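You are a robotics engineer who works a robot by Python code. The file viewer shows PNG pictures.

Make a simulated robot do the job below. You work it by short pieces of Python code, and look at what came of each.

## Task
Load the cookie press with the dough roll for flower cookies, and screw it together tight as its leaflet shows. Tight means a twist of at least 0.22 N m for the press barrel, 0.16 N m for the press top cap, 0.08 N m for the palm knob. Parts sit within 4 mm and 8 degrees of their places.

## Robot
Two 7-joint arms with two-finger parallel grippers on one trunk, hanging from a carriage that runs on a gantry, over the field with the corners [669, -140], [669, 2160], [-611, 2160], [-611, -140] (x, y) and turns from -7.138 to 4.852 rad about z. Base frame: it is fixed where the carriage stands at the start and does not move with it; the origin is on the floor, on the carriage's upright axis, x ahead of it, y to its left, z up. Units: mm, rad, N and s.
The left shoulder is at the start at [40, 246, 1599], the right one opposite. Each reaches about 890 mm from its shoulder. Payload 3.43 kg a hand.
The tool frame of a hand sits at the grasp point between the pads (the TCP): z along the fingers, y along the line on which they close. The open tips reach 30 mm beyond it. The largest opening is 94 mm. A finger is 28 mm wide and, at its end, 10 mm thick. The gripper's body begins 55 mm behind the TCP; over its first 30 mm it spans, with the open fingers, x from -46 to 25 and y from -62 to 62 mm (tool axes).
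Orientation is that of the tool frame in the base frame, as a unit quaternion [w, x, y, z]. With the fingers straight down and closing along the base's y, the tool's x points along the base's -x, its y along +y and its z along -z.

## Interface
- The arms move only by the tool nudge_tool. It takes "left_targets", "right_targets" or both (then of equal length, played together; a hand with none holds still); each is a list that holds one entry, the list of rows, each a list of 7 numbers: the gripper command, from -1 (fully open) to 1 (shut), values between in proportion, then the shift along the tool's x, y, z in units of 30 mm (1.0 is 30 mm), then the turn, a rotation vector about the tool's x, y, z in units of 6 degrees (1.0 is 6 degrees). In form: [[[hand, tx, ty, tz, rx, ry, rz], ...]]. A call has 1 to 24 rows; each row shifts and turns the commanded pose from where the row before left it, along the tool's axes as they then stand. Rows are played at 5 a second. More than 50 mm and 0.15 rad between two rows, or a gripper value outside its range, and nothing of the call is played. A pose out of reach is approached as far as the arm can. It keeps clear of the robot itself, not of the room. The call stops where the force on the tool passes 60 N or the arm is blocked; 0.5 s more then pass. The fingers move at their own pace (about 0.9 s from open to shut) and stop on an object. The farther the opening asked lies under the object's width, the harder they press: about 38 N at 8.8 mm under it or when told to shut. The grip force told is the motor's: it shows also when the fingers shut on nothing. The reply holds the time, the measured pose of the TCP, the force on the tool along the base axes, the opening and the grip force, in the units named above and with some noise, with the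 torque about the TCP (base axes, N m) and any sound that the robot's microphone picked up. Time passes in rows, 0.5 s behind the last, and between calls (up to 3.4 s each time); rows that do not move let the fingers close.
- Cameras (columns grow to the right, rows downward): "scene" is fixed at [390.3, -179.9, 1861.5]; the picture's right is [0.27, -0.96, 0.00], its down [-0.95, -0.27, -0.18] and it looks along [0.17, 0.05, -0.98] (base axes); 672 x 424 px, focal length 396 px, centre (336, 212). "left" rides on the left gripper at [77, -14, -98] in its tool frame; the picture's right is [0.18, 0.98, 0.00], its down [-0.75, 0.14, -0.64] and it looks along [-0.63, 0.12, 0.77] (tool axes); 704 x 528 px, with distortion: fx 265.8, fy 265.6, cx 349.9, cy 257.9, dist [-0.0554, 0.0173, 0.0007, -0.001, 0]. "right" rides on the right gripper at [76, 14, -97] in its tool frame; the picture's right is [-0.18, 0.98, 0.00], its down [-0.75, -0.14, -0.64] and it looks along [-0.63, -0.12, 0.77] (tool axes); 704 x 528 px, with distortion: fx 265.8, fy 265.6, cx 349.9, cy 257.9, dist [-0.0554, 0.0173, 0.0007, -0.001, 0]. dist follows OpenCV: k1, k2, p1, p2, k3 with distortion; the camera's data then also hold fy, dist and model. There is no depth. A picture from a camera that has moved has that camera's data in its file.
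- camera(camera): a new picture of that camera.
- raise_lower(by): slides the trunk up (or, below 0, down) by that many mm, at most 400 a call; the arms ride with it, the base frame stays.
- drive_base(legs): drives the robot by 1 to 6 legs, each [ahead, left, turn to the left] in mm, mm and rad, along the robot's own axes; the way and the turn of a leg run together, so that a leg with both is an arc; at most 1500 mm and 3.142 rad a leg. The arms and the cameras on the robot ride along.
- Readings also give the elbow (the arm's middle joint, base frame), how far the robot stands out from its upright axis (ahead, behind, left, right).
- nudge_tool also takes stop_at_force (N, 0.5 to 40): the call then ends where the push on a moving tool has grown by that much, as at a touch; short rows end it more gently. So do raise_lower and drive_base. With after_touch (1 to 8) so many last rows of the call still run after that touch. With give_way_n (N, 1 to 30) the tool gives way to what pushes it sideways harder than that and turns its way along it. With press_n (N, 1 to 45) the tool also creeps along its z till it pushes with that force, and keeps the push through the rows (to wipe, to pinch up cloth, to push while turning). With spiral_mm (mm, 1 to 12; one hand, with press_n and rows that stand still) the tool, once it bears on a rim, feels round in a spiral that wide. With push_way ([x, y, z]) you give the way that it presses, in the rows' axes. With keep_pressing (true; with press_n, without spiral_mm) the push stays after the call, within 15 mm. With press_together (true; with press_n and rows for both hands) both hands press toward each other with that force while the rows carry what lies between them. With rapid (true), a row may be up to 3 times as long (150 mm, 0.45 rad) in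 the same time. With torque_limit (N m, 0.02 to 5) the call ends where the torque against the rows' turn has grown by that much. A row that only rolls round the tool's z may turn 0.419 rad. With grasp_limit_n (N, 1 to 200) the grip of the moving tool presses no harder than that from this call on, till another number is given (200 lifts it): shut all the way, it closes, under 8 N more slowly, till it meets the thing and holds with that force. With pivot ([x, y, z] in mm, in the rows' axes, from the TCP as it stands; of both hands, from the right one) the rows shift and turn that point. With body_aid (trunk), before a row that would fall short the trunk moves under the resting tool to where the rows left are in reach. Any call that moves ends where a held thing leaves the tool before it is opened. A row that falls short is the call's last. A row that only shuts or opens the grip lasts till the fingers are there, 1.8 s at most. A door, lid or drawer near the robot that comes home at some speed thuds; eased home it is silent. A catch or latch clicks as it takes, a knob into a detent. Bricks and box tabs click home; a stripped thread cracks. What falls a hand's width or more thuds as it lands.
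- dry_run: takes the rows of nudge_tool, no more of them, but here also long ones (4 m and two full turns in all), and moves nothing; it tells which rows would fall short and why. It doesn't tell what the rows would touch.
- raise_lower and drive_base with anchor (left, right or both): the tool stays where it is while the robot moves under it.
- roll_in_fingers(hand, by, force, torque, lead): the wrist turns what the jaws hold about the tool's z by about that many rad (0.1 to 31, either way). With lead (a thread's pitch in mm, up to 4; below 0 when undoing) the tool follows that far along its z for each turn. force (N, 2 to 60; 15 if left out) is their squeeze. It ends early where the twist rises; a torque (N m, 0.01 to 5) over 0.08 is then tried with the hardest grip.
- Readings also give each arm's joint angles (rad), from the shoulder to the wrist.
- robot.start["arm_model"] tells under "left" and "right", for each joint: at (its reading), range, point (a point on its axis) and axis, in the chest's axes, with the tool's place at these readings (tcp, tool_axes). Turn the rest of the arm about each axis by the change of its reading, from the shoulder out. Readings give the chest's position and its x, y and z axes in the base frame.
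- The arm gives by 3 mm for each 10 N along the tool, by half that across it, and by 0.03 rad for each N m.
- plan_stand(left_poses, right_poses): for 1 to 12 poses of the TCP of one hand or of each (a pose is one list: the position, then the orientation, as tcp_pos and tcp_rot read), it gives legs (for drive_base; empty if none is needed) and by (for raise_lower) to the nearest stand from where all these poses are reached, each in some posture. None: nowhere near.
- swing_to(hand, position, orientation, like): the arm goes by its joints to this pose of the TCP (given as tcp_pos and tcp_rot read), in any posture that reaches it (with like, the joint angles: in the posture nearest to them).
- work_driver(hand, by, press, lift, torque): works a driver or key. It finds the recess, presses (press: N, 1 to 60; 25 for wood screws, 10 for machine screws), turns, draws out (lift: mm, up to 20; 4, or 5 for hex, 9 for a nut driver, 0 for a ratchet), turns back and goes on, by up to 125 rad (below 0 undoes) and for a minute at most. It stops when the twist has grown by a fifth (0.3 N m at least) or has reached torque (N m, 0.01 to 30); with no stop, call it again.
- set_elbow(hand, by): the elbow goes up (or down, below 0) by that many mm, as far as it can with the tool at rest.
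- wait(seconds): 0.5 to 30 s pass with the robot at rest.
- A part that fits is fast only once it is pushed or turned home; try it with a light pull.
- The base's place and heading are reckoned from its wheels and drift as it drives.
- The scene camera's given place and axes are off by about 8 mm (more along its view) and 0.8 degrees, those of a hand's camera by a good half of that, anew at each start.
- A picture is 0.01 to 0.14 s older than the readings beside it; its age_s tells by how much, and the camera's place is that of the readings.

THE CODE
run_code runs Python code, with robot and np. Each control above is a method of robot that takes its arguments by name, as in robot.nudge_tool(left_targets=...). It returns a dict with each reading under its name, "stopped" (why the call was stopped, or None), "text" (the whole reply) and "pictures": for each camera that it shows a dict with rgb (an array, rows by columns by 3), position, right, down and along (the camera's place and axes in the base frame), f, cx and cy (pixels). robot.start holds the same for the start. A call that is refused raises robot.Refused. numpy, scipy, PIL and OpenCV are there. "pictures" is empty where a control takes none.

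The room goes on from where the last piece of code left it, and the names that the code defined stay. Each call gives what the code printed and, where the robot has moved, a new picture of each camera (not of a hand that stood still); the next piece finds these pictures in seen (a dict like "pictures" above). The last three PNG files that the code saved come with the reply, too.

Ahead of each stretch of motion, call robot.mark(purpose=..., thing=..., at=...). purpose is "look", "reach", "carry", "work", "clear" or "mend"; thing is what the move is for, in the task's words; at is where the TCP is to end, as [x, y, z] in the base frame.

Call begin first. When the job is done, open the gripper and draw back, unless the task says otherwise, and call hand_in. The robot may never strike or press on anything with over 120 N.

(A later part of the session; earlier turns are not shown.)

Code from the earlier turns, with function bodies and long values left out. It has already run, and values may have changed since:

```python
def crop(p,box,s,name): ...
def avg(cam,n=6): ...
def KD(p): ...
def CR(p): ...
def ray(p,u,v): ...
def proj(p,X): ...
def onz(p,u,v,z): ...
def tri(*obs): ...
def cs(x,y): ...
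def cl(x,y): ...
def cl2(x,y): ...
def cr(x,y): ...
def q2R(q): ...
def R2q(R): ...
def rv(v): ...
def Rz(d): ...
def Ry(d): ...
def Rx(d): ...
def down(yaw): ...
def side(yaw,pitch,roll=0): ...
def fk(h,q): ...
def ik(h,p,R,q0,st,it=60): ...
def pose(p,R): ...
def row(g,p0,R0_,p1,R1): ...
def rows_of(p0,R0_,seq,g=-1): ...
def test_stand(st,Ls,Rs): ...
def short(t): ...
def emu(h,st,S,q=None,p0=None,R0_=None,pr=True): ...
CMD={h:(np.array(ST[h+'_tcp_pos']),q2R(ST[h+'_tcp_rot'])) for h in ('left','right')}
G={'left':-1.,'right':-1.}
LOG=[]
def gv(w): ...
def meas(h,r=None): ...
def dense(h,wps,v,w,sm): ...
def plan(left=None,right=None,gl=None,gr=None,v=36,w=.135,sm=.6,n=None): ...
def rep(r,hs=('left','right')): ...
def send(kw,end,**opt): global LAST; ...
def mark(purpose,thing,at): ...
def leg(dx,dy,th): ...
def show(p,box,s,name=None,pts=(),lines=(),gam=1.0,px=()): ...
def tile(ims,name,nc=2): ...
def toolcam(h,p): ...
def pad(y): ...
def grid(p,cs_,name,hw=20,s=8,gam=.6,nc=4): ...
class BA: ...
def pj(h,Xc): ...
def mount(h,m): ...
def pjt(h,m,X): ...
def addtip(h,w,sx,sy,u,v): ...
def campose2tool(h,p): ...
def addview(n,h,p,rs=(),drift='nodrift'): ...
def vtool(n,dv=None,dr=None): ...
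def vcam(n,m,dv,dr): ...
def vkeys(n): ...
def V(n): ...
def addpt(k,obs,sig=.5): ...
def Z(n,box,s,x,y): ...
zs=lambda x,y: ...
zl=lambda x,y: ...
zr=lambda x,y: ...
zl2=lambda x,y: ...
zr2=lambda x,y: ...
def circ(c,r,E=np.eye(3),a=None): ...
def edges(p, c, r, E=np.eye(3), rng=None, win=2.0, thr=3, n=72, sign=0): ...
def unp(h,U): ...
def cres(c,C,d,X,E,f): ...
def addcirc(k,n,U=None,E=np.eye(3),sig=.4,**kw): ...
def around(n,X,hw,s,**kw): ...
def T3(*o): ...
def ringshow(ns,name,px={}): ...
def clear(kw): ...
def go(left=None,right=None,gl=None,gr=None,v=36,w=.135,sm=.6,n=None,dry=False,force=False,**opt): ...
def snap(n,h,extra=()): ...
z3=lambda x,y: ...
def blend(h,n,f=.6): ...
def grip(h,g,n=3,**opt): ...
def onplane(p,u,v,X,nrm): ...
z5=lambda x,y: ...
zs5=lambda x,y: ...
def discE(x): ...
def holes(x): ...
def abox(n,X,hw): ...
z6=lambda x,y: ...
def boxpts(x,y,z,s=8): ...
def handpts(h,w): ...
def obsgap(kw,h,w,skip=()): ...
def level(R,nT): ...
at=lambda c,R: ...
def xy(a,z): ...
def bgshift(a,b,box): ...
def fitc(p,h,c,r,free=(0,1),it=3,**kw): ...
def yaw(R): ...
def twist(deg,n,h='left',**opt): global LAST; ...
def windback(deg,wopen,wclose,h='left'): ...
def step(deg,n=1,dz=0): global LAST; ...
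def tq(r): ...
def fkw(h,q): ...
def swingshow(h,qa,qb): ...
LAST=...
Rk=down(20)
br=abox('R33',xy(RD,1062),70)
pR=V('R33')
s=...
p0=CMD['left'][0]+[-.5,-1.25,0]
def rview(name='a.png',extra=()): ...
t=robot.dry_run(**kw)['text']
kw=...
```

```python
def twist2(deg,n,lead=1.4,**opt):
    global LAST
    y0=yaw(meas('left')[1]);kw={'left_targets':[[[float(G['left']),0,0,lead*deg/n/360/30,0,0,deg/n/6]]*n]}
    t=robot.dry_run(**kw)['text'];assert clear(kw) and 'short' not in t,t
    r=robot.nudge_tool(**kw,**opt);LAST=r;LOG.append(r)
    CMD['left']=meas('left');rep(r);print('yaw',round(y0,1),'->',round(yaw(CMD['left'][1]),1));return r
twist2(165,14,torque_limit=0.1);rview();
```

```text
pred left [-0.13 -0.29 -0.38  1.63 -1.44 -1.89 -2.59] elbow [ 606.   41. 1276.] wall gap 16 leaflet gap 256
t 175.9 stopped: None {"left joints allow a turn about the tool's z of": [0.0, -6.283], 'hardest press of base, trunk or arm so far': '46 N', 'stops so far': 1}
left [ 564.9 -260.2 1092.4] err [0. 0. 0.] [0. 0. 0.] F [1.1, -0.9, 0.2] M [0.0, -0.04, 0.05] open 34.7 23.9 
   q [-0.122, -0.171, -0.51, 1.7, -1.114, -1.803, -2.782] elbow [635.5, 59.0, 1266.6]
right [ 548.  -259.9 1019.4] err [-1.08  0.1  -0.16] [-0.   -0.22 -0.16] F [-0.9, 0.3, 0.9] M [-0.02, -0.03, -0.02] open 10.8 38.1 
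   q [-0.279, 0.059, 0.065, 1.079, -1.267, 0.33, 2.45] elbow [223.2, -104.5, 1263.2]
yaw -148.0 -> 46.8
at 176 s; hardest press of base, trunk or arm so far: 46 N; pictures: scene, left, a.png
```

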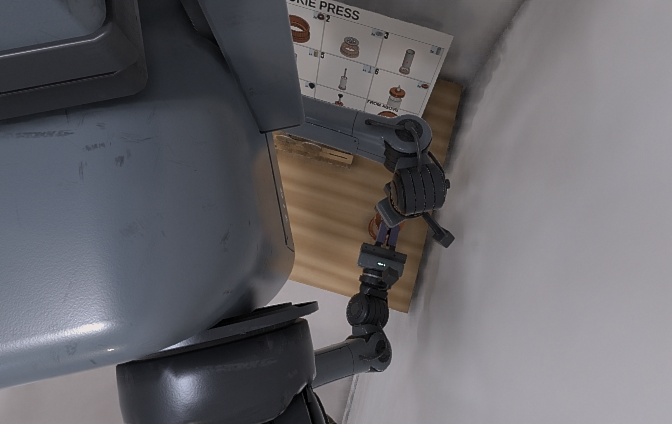

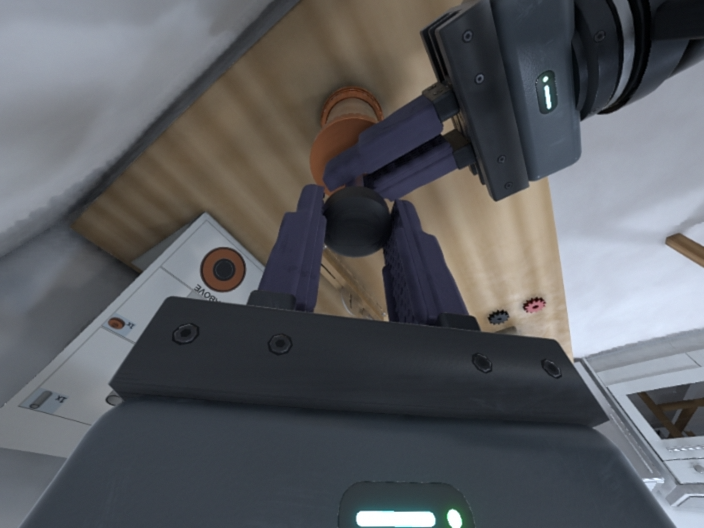

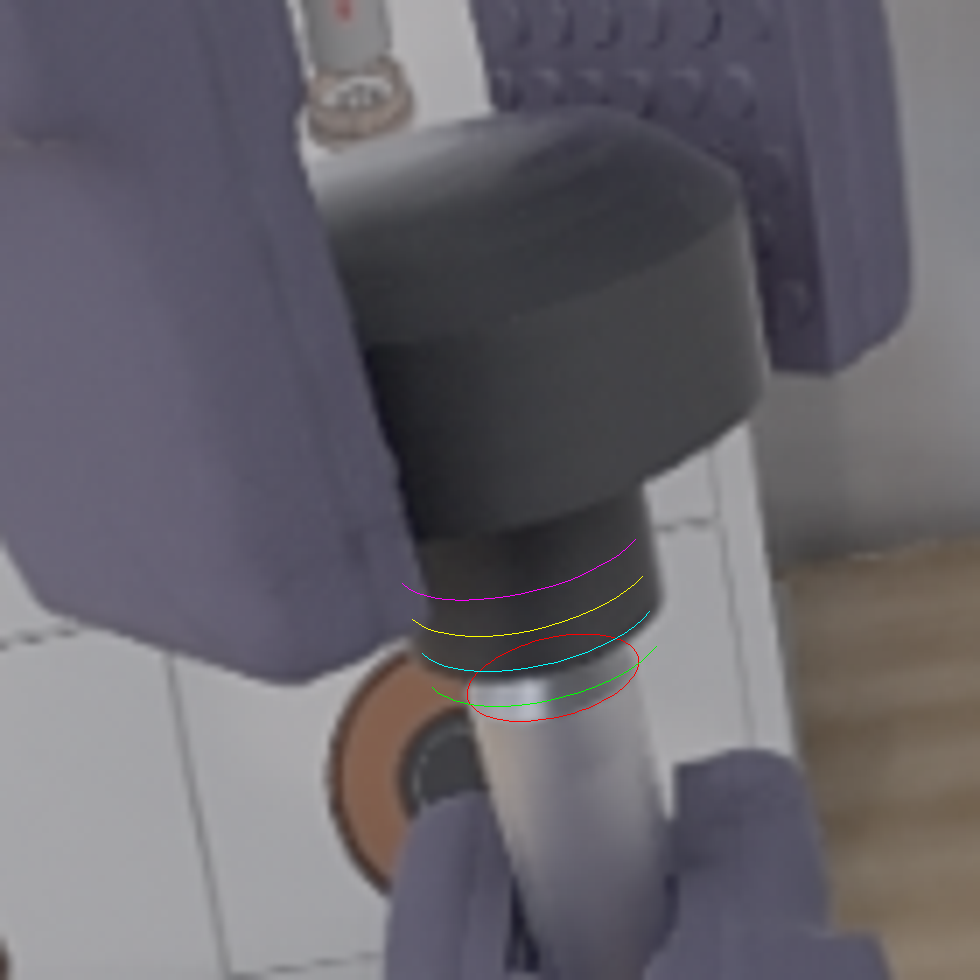

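```python
r=windback(350,44,31.0)
if not r['stopped']: twist2(300,24,lead=1.2,torque_limit=0.07)
rview();
```

```text
every row is in reach
 pred left [ 0.26  0.08 -1.35  1.66  1.32 -1.85  1.76] elbow [ 746.   -4. 1272.] wall gap 17 leaflet gap 173
t 181.5 stopped: None {'left_mean force': [-0.18, -0.33, 0.61], 'right_mean force': [-0.09, 0.26, 0.32], "left joints allow a turn about the tool's z of": [5.585, -1.222], 'hardest press of base, trunk or arm so far': '46 N', 'stops so far': 1}
left [ 564.9 -260.6 1092.9] err [ 0.  -0.4  0.5] [-0.03  0.11 -0.16] F [0.2, 0.3, 0.5] M [0.02, -0.01, 0.02] open 35.1 16.2 
   q [0.216, 0.082, -1.3, 1.689, 1.185, -1.82, 1.845] elbow [741.9, 7.5, 1269.6]
 pred left [-0.12 -0.11 -0.58  1.73 -0.93 -1.77 -2.02] elbow [ 652.   65. 1264.] wall gap 20 leaflet gap 175
t 186.8 stopped: None {"left joints allow a turn about the tool's z of": [0.349, -6.283], 'hardest press of base, trunk or arm so far': '46 N', 'stops so far': 1}
left [ 565.  -261.7 1092.3] err [0. 0. 0.] [0. 0. 0.] F [1.5, 0.9, 0.0] M [0.0, -0.02, -0.04] open 35.1 16.0 
   q [-0.119, -0.134, -0.555, 1.721, -0.976, -1.784, -2.004] elbow [643.4, 64.1, 1263.4]
right [ 548.2 -259.9 1019.4] err [-0.88  0.1  -0.16] [-0.   -0.22 -0.16] F [-1.4, 0.4, 0.5] M [-0.04, -0.01, 0.01] open 10.8 37.8 
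   q [-0.281, 0.059, 0.066, 1.084, -1.267, 0.326, 2.452] elbow [223.0, -103.6, 1265.9]
yaw 36.6 -> 96.5
at 187 s; hardest press of base, trunk or arm so far: 46 N; pictures: scene, left, a.png
```

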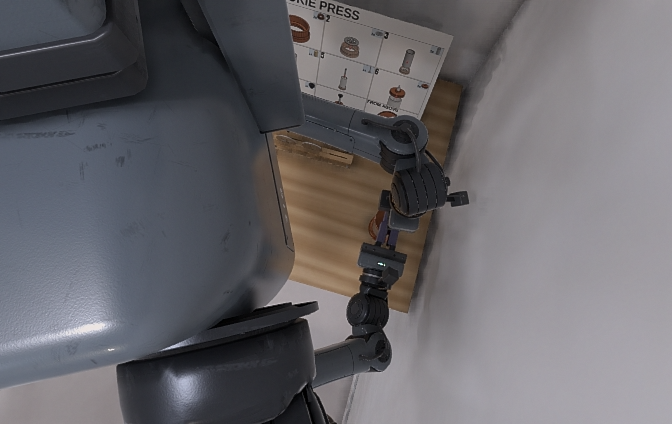

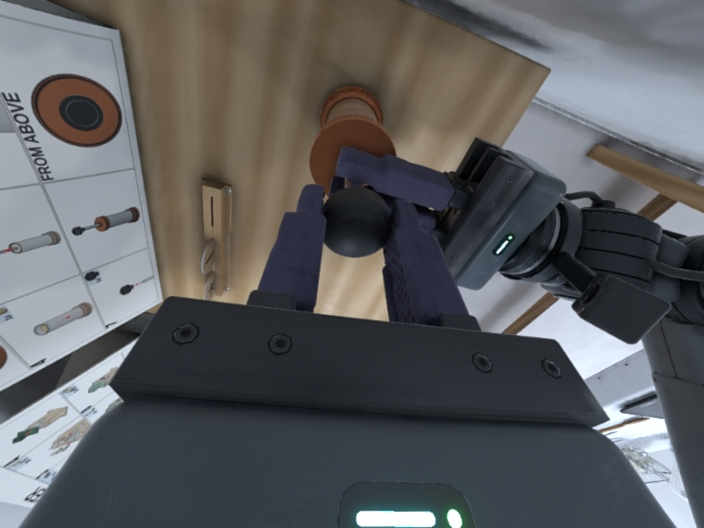

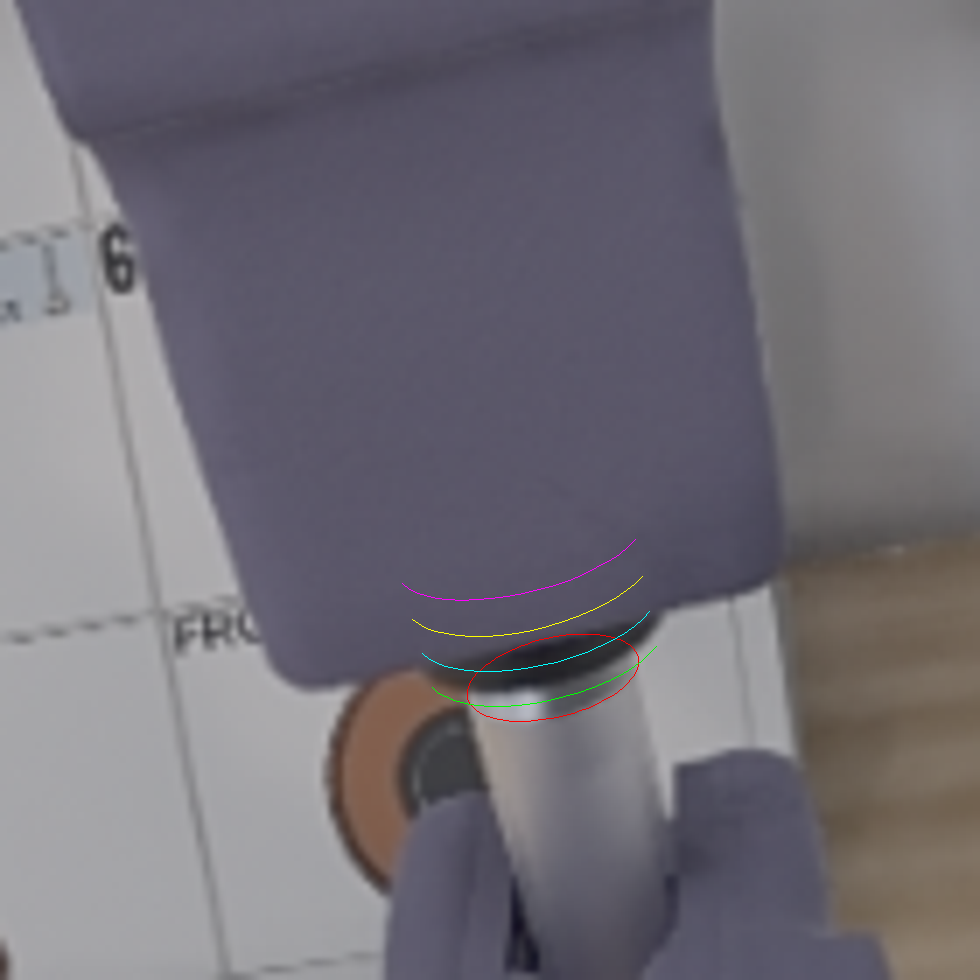

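```python
r=twist2(54,7,lead=1.0,torque_limit=0.07)
if not r['stopped']:
    r=windback(350,44,31.0)
    if not r['stopped']: r=twist2(190,24,lead=1.0,torque_limit=0.07)
rview();
```

```text
pred left [-0.12 -0.24 -0.43  1.65 -1.32 -1.85 -2.73] elbow [ 619.   46. 1272.] wall gap 15 leaflet gap 257
t 188.7 stopped: None {"left joints allow a turn about the tool's z of": [0.0, -6.283], 'hardest press of base, trunk or arm so far': '46 N', 'stops so far': 1}
left [ 564.8 -261.5 1092.1] err [0. 0. 0.] [0. 0. 0.] F [0.8, -0.2, 0.1] M [-0.03, 0.0, 0.05] open 35.1 15.8 
   q [-0.122, -0.168, -0.517, 1.703, -1.091, -1.803, -2.875] elbow [636.8, 60.1, 1260.8]
right [ 548.3 -259.8 1019.4] err [-0.78  0.2  -0.16] [-0.   -0.22 -0.16] F [1.2, 1.6, -0.2] M [0.02, -0.01, 0.0] open 10.8 38.1 
   q [-0.284, 0.058, 0.068, 1.089, -1.267, 0.326, 2.454] elbow [225.1, -99.6, 1264.2]
yaw 96.5 -> 42.5
every row is in reach
 pred left [ 0.27  0.07 -1.36  1.65  1.35 -1.85  1.67] elbow [ 746.   -8. 1273.] wall gap 16 leaflet gap 173
t 194.2 stopped: None {'left_mean force': [-0.2, -0.07, 0.13], 'right_mean force': [0.1, 0.36, 0.13], "left joints allow a turn about the tool's z of": [5.585, -1.396], 'hardest press of base, trunk or arm so far': '46 N', 'stops so far': 1}
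left [ 564.5 -261.7 1092.5] err [-0.3 -0.2  0.4] [-0.22 -0.06  0.07] F [-0.3, 0.5, 0.3] M [-0.03, 0.0, -0.04] open 35.1 15.2 
   q [0.215, 0.082, -1.302, 1.688, 1.185, -1.815, 1.777] elbow [743.8, 8.3, 1268.4]
 pred left [-0.06  0.04 -0.83  1.79 -0.15 -1.72 -0.69] elbow [ 697.   75. 1259.] wall gap 49 leaflet gap 175
t 199.5 stopped: None {"left joints allow a turn about the tool's z of": [2.269, -4.712], 'hardest press of base, trunk or arm so far': '46 N', 'stops so far': 1}
left [ 564.8 -259.4 1092.2] err [0. 0. 0.] [0. 0. 0.] F [1.8, -1.0, -0.4] M [-0.01, -0.04, 0.01] open 35.1 15.4 
   q [-0.07, 0.028, -0.813, 1.792, -0.192, -1.73, -0.663] elbow [696.7, 76.5, 1256.1]
right [ 548.  -259.7 1019.4] err [-1.08  0.3  -0.16] [ 0.08 -0.38 -0.08] F [-1.9, 1.2, 0.6] M [-0.03, -0.08, 0.01] open 10.8 38.0 
   q [-0.281, 0.059, 0.066, 1.08, -1.269, 0.33, 2.45] elbow [223.9, -103.8, 1266.9]
yaw 32.5 -> -157.6
at 199 s; hardest press of base, trunk or arm so far: 46 N; pictures: scene, left, a.png
```

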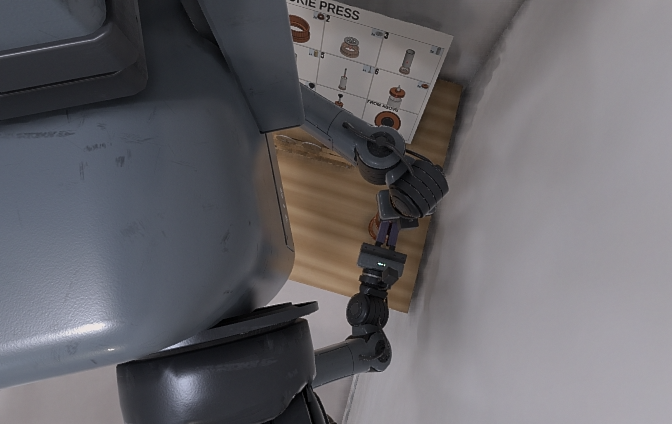

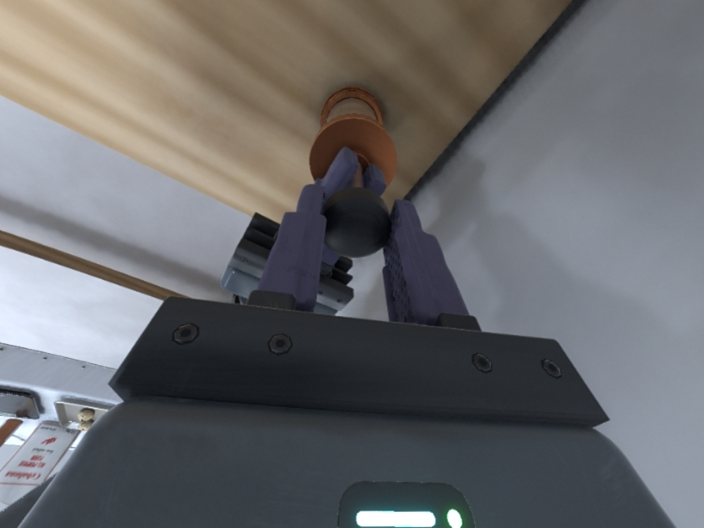

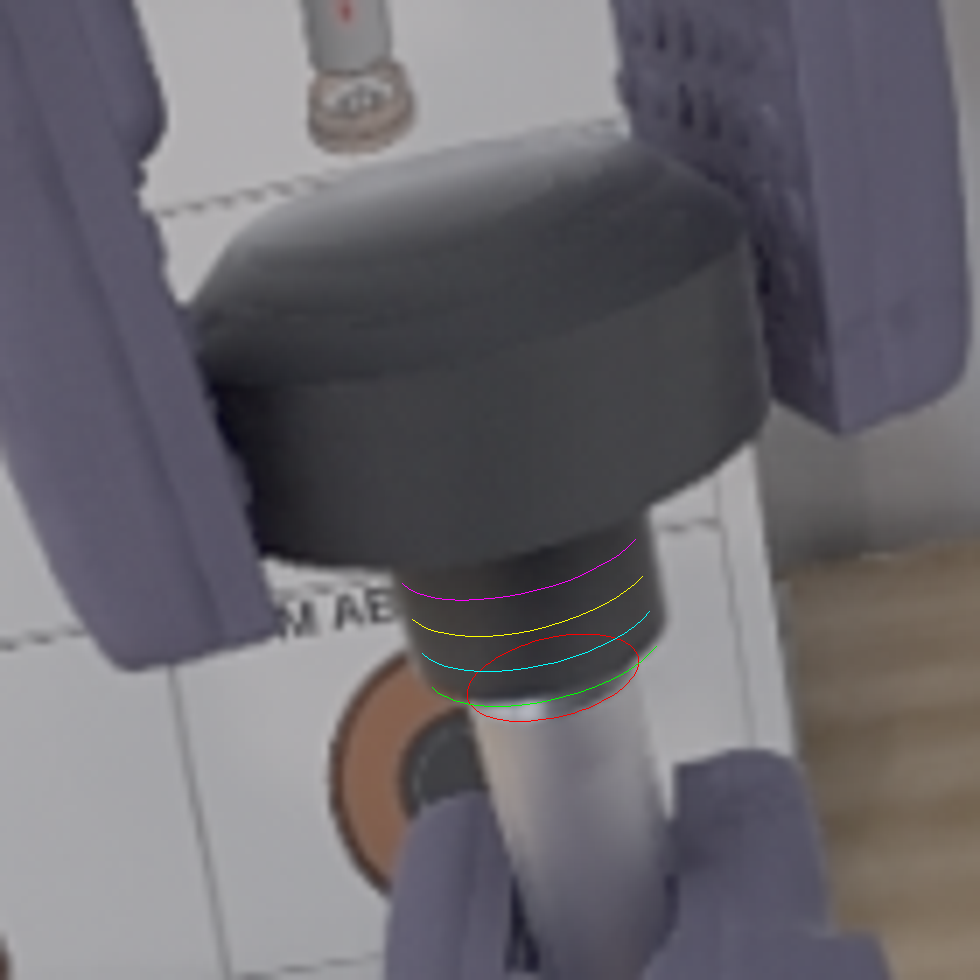

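```python
for deg in (175,165,150,135):
    t=robot.dry_run(left_targets=[[[G['left'],0,0,0,0,0,deg/24/6]]*24])['text']
    if 'short' not in t: break
print(deg);r=twist2(deg,24,lead=1.0,torque_limit=0.07);rview();
```

```text
165
 pred left [-0.13 -0.24 -0.43  1.66 -1.33 -1.85 -2.82] elbow [ 618.   48. 1272.] wall gap 18 leaflet gap 211
t 205.2 stopped: None {"left joints allow a turn about the tool's z of": [0.0, -6.283], 'hardest press of base, trunk or arm so far': '46 N', 'stops so far': 1}
left [ 564.9 -261.6 1093.3] err [0. 0. 0.] [0. 0. 0.] F [-0.1, -1.3, -0.2] M [0.0, -0.03, 0.0] open 35.1 15.4 
   q [-0.12, -0.168, -0.517, 1.703, -1.108, -1.803, -2.943] elbow [639.1, 61.8, 1267.2]
right [ 548.7 -260.9 1018.8] err [-0.38 -0.9  -0.76] [-0.   -0.22 -0.16] F [0.0, 1.5, 4.4] M [-0.07, -0.04, 0.04] open 10.8 38.1 
   q [-0.284, 0.058, 0.066, 1.091, -1.267, 0.325, 2.454] elbow [220.5, -102.7, 1262.9]
yaw -157.6 -> 37.4
at 205 s; hardest press of base, trunk or arm so far: 46 N; pictures: scene, right, left, a.png
```

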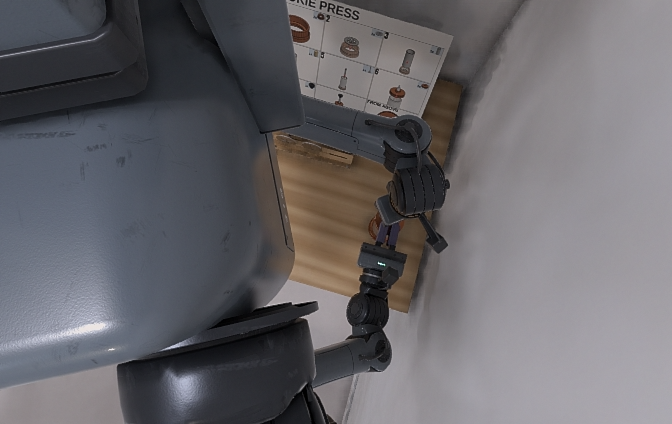

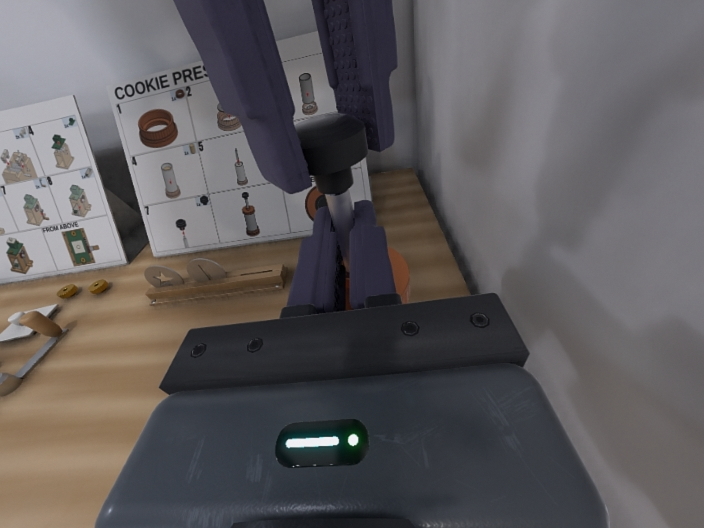

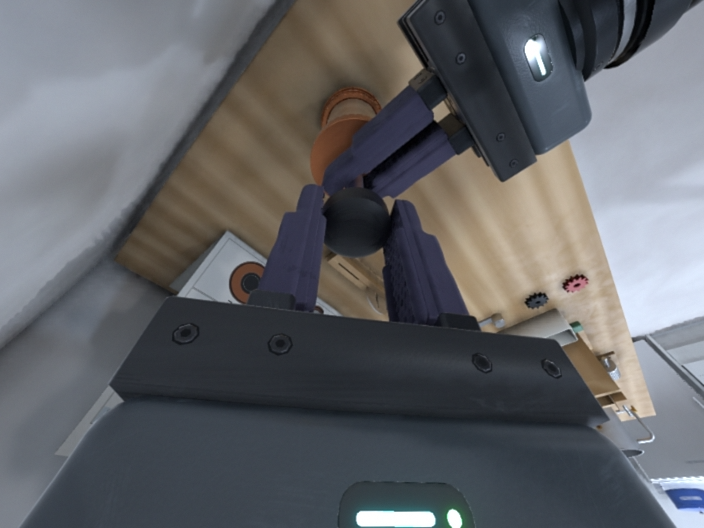

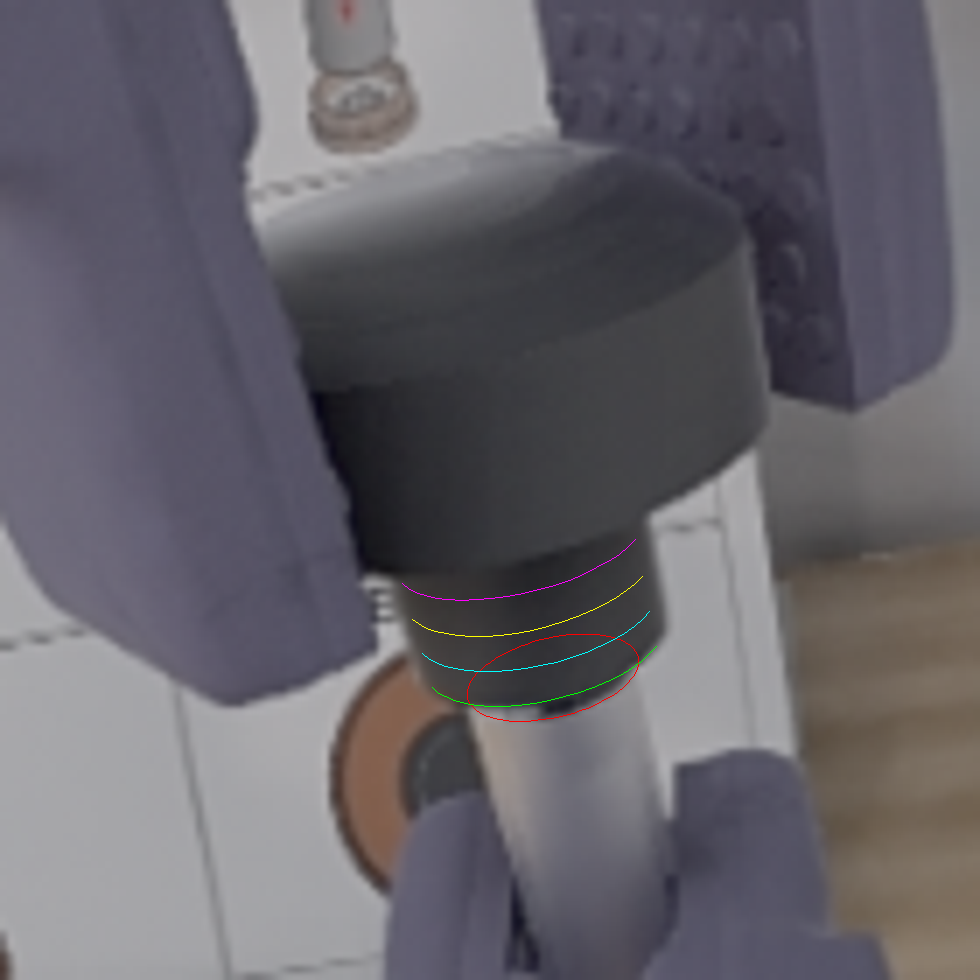

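```python
r=windback(170,44,30.0)
if not r['stopped']: r=twist2(84,24,lead=1.0,torque_limit=0.07)
rview();
```

```text
every row is in reach
 pred left [-0.03  0.07 -0.92  1.79  0.09 -1.72 -0.75] elbow [ 709.   71. 1259.] wall gap 16 leaflet gap 196
t 209.1 stopped: None {'left_mean force': [-0.05, 0.42, 0.27], 'right_mean force': [-0.15, 0.01, 0.42], "left joints allow a turn about the tool's z of": [2.967, -4.538], 'hardest press of base, trunk or arm so far': '46 N', 'stops so far': 1}
left [ 565.1 -260.9 1093.2] err [ 0.2  0.7 -0.1] [ 0.41  0.25 -0.27] F [-0.2, 0.2, -0.2] M [-0.02, -0.01, -0.01] open 35.0 19.1 
   q [-0.04, 0.056, -0.888, 1.799, 0.03, -1.731, -0.723] elbow [706.4, 72.7, 1258.3]
 pred left [-0.1  -0.03 -0.7   1.77 -0.57 -1.74 -1.79] elbow [ 675.   73. 1260.] wall gap 38 leaflet gap 199
t 211.1 stopped: stopped in row 7 (left hand): the torque grew by the amount asked; the commanded pose is now the measured one {"left joints allow a turn about the tool's z of": [2.269, -4.887], 'hardest press of base, trunk or arm so far': '46 N', 'stops so far': 1, 'stopped in row 7 (left hand)': 'the torque grew by the amount asked; the commanded pose is now the measured one'}
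left [ 564.8 -261.2 1093.2] err [0. 0. 0.] [0. 0. 0.] F [0.7, 1.1, 1.5] M [-0.02, 0.01, -0.05] open 34.7 18.0 
   q [-0.061, 0.035, -0.834, 1.796, -0.131, -1.735, -0.991] elbow [696.0, 74.0, 1257.3]
right [ 548.2 -260.5 1019.6] err [-0.88 -0.5   0.04] [ 0.16 -0.22 -0.16] F [-0.7, 0.2, 0.3] M [0.02, -0.03, 0.06] open 10.8 37.7 
   q [-0.283, 0.059, 0.066, 1.086, -1.267, 0.328, 2.454] elbow [221.9, -105.4, 1261.8]
yaw -152.8 -> -174.0
at 211 s; hardest press of base, trunk or arm so far: 46 N; pictures: scene, right, left, a.png
```

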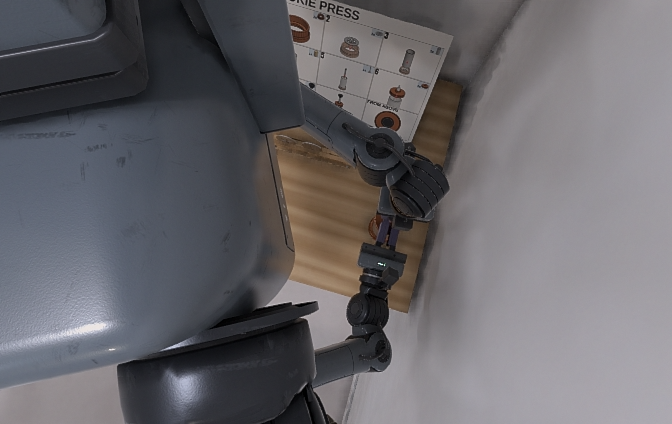

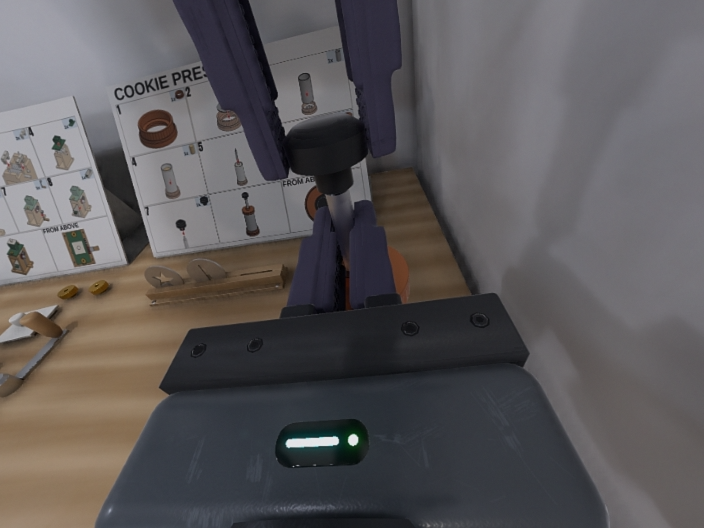

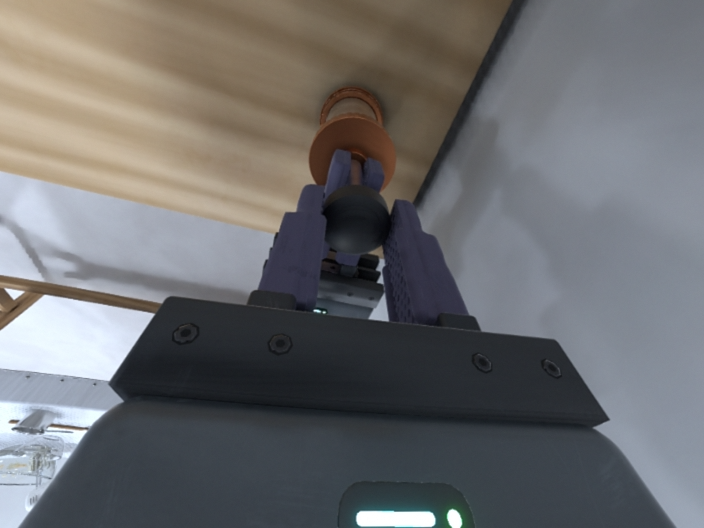

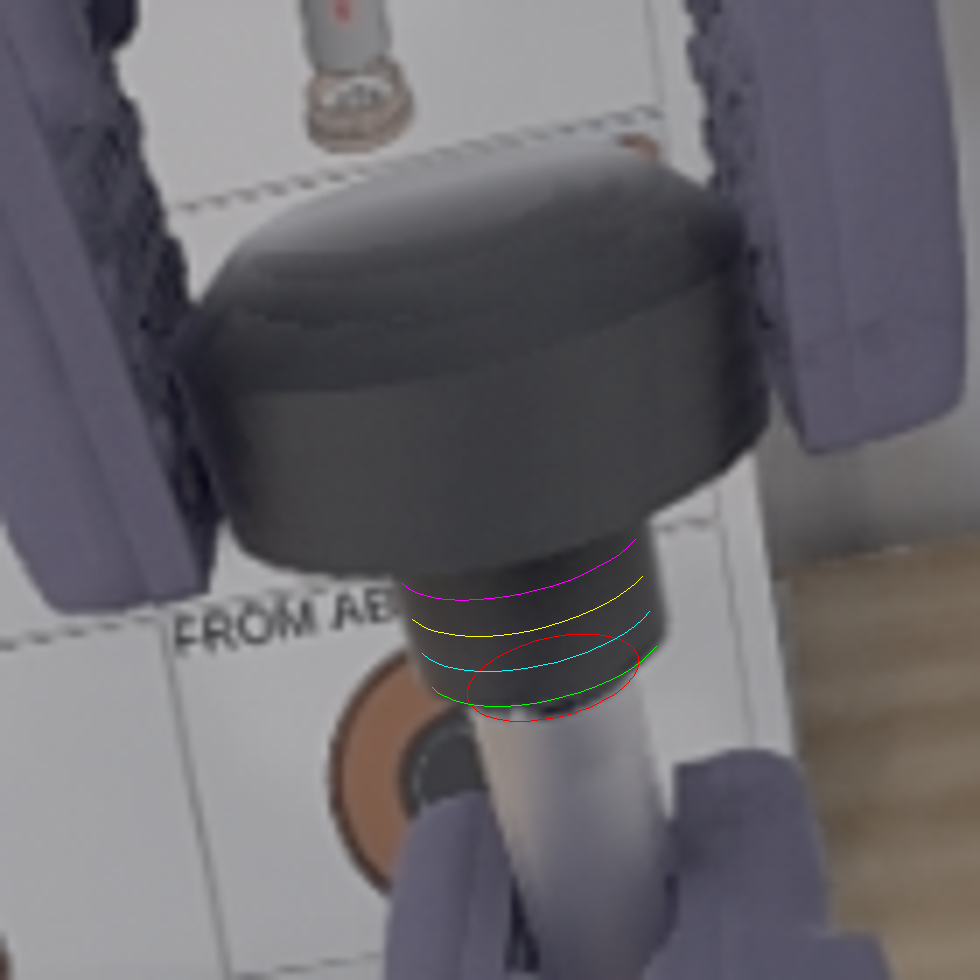

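```python
Ts=[step(4,2)]
for i in range(7):
    if LAST['stopped'] or Ts[-1]>.165 or (len(Ts)>1 and np.mean(Ts[-2:])>.13): break
    Ts.append(step(3.5,2))
for i in range(2):
    r=robot.wait(seconds=.5);print(tq(r))
LAST=r
```

```text
yaw -178.1 z 1093.2 tq 0.08 0.13 [-0.6, -0.4, 0.3] 34.7 18.6 None []
yaw 178.6 z 1093.2 tq 0.14 0.12 [-1.3, -0.6, 0.0] 34.7 18.1 None []
yaw 175.1 z 1093.1 tq 0.15 0.11 [-0.6, 0.1, -0.6] 34.7 18.5 None []
(0.08, np.float64(0.11708900000000001))
(0.13, np.float64(0.11996200000000001))
at 214 s; hardest press of base, trunk or arm so far: 46 N; pictures: scene, left
```

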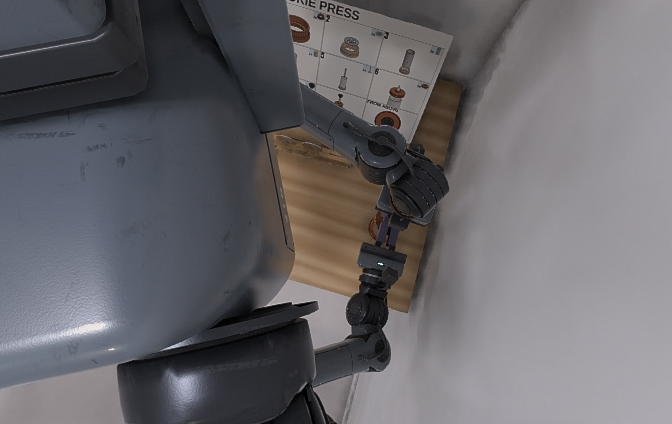

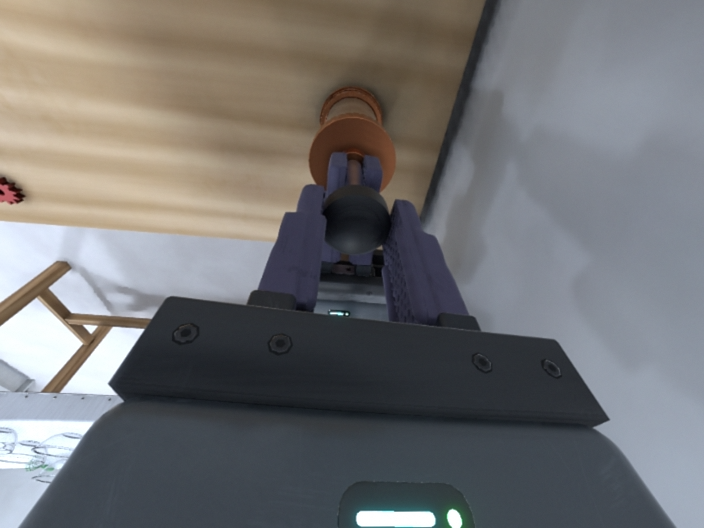

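```python
step(5,2);print(LAST['text'][-200:])
mark('clear','palm knob',[640,-225,1120])
CMD['right']=meas('right')
send({'left_targets':[[[gv(70),0,0,0,0,0,0]]],'right_targets':[[[gv(50),0,0,0,0,0,0]]]},{'left':(CMD['left'],gv(70)),'right':(CMD['right'],gv(50))})
pl,Rl=CMD['left']=meas('left');pr,Rr=CMD['right']
args=dict(left=[(pl+[50,0,12],Rl),([670,-205,1115],Rl)],right=[(pr+[-50,0,4],Rr),(pr+[-95,5,0],side(0,10,180))],gl=-1,gr=-1,v=22)
go(dry=True,**args)
```

```text
yaw 170.1 z 1093.1 tq 0.19 0.19 [0.2, -0.6, -0.7] 34.7 18.2 None []
, 99.0, 318.0, 342.0]
chest position: [470.4, 0.7, 1597.7]
chest axes: [[0.4672, -0.8842, 0.0], [0.8842, 0.4672, 0.0], [0.0, 0.0, 1.0]]
hardest press of base, trunk or arm so far: 46 N
stops so far: 1
t 215.8 stopped: None {'left_mean force': [0.01, -0.2, 0.26], 'right_mean force': [0.25, 0.17, 0.26], "left joints allow a turn about the tool's z of": [2.094, -5.236], "right joints allow a turn about the tool's z of": [0.698, -6.283], 'hardest press of base, trunk or arm so far': '46 N', 'stops so far': 1}
left [ 565.  -261.2 1093.1] err [0.1 0.  0. ] [-0.   -0.   -0.11] F [0.3, 0.0, 0.3] M [0.0, -0.01, -0.03] open 69.5 0.0 
   q [-0.075, 0.017, -0.794, 1.794, -0.25, -1.735, -1.192] elbow [690.5, 74.9, 1259.2]
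right [ 548.3 -260.5 1019.5] err [ 0.   0.  -0.1] [ 0.   -0.16  0.16] F [-0.1, -0.7, -1.0] M [0.01, -0.01, 0.0] open 49.9 0.1 
   q [-0.286, 0.056, 0.07, 1.089, -1.264, 0.328, 2.454] elbow [223.0, -101.2, 1266.7]
 pred left [-0.3   0.09 -0.47  2.07 -0.3  -1.77 -1.47] elbow [ 686.  152. 1267.] wall gap 64 leaflet gap 185
 pred right [-0.46  0.15  0.19  1.29 -1.3   0.27  2.54] elbow [ 164.  -71. 1286.] wall gap 50 leaflet gap 359
8 every row is in reach
at 216 s; hardest press of base, trunk or arm so far: 46 N; pictures: scene, right, left
```

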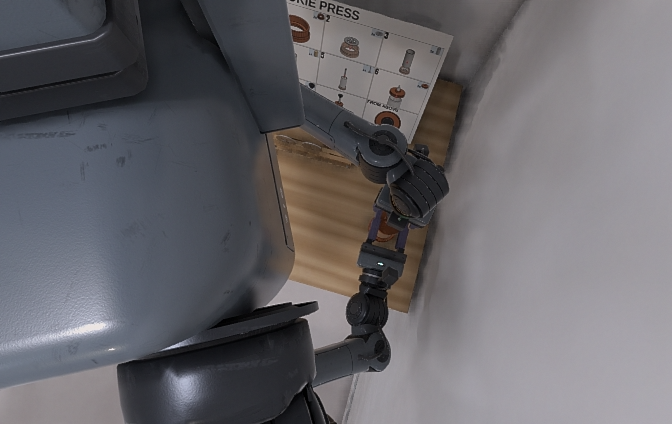

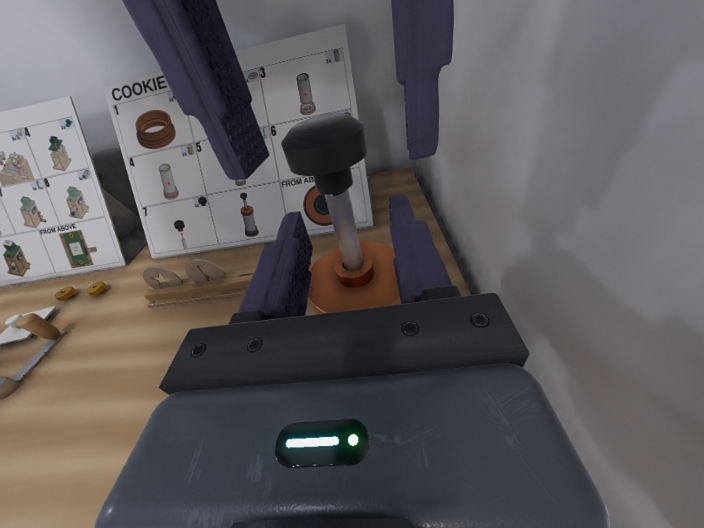

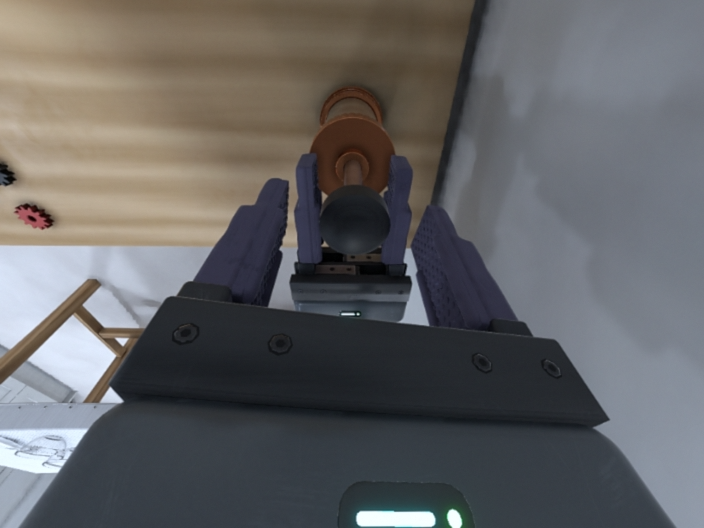

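```python
mark('clear','cookie press',[670,-205,1115])
go(**args);snap('L40','left');snap('R40','right');addview('S40','scene',avg('scene'))
print([ (x['time'],k,v) for x in LOG for k,v in x.items() if any(w in k.lower()+str(v).lower() for w in ('sound','crack','thud','heard','click'))])
RD=np.array([565,-260.3,0]);ln=[circ(xy(RD,989),32.7),circ(xy(RD,973),32.7),circ(xy(RD,876.4),32.7),circ(xy(RD,1075),17.8)]
tile([around('R40',xy(RD,1010),130,3,gam=.8,lines=ln),around('L40',xy(RD,1000),130,3,gam=.8,lines=ln)],'a.png')
```

```text
pred left [-0.3   0.09 -0.47  2.07 -0.3  -1.77 -1.47] elbow [ 686.  152. 1267.] wall gap 64 leaflet gap 185
 pred right [-0.46  0.15  0.19  1.29 -1.3   0.27  2.54] elbow [ 164.  -71. 1286.] wall gap 50 leaflet gap 359
t 217.9 stopped: None {"left joints allow a turn about the tool's z of": [1.745, -1.047], "right joints allow a turn about the tool's z of": [0.524, -6.283], 'hardest press of base, trunk or arm so far': '46 N', 'stops so far': 1}
left [ 668.8 -204.9 1116.4] err [-1.2  0.1  1.4] [ 0.   -0.    0.11] F [-0.1, 0.0, 0.2] M [-0.02, -0.01, 0.0] open 93.7 0.0 
   q [-0.3, 0.086, -0.469, 2.075, -0.297, -1.778, -1.466] elbow [684.4, 153.3, 1263.0]
right [ 454.6 -256.4 1018.4] err [ 1.3 -0.9 -1.2] [ 0.12 -0.18  0.4 ] F [-0.5, -0.5, -0.5] M [-0.01, -0.04, 0.01] open 94.2 0.1 
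   q [-0.468, 0.229, 0.077, 1.319, -1.199, 0.353, 2.602] elbow [145.4, -79.7, 1289.1]
[]
at 218 s; hardest press of base, trunk or arm so far: 46 N; pictures: scene, right, left, a.png
```

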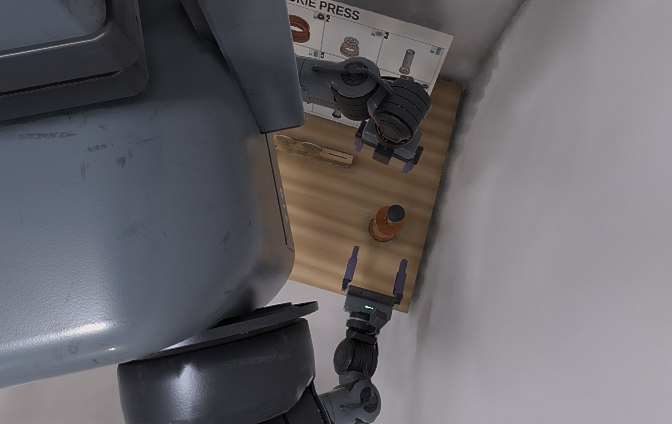

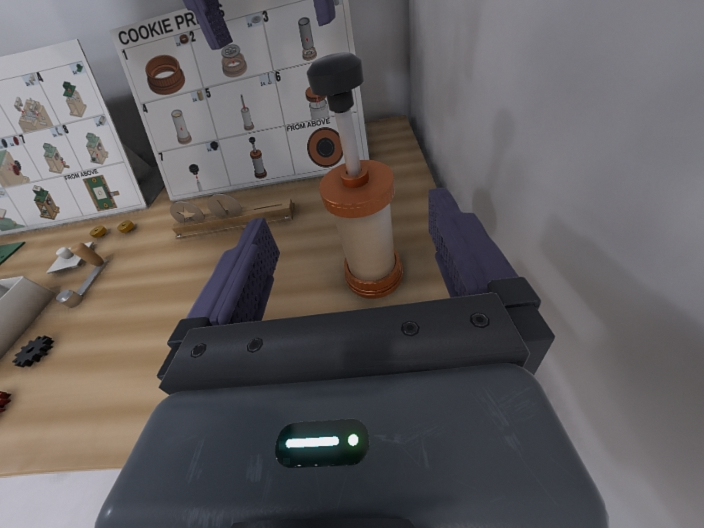

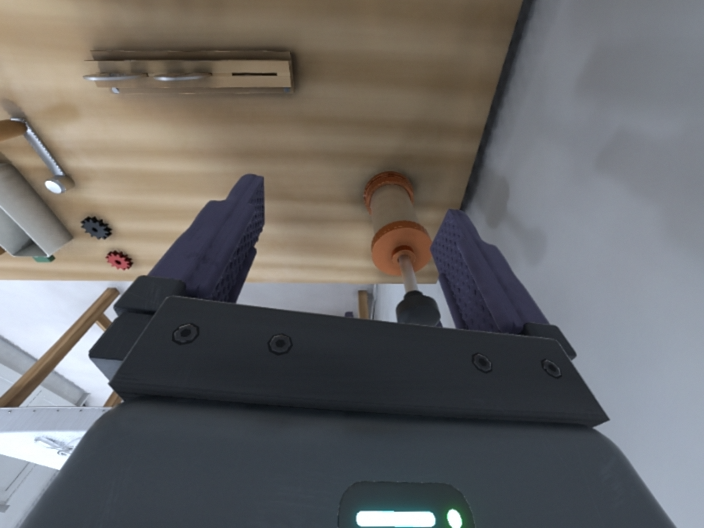

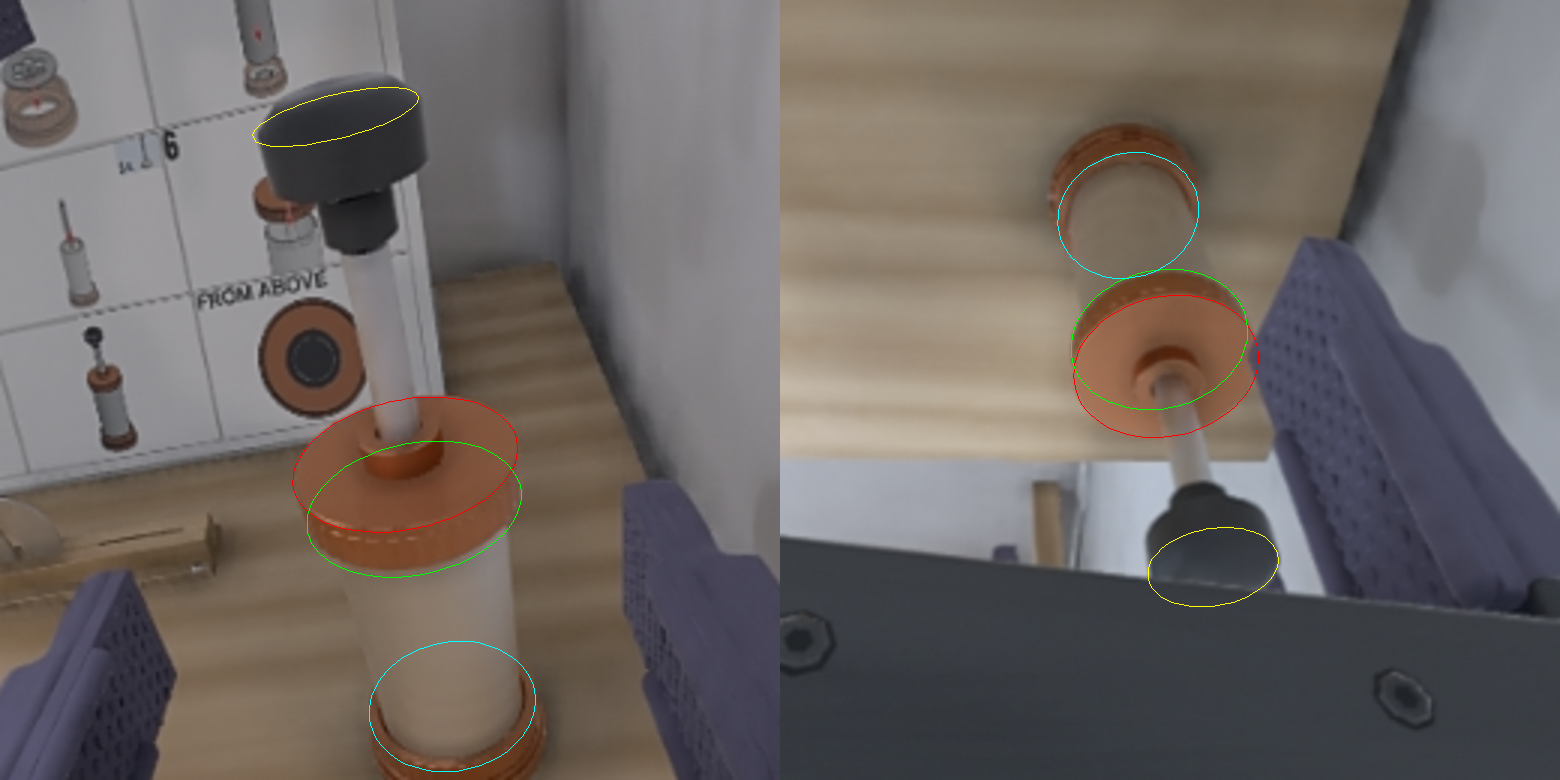

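Request:
hand_in()

```text
Handed in.
```

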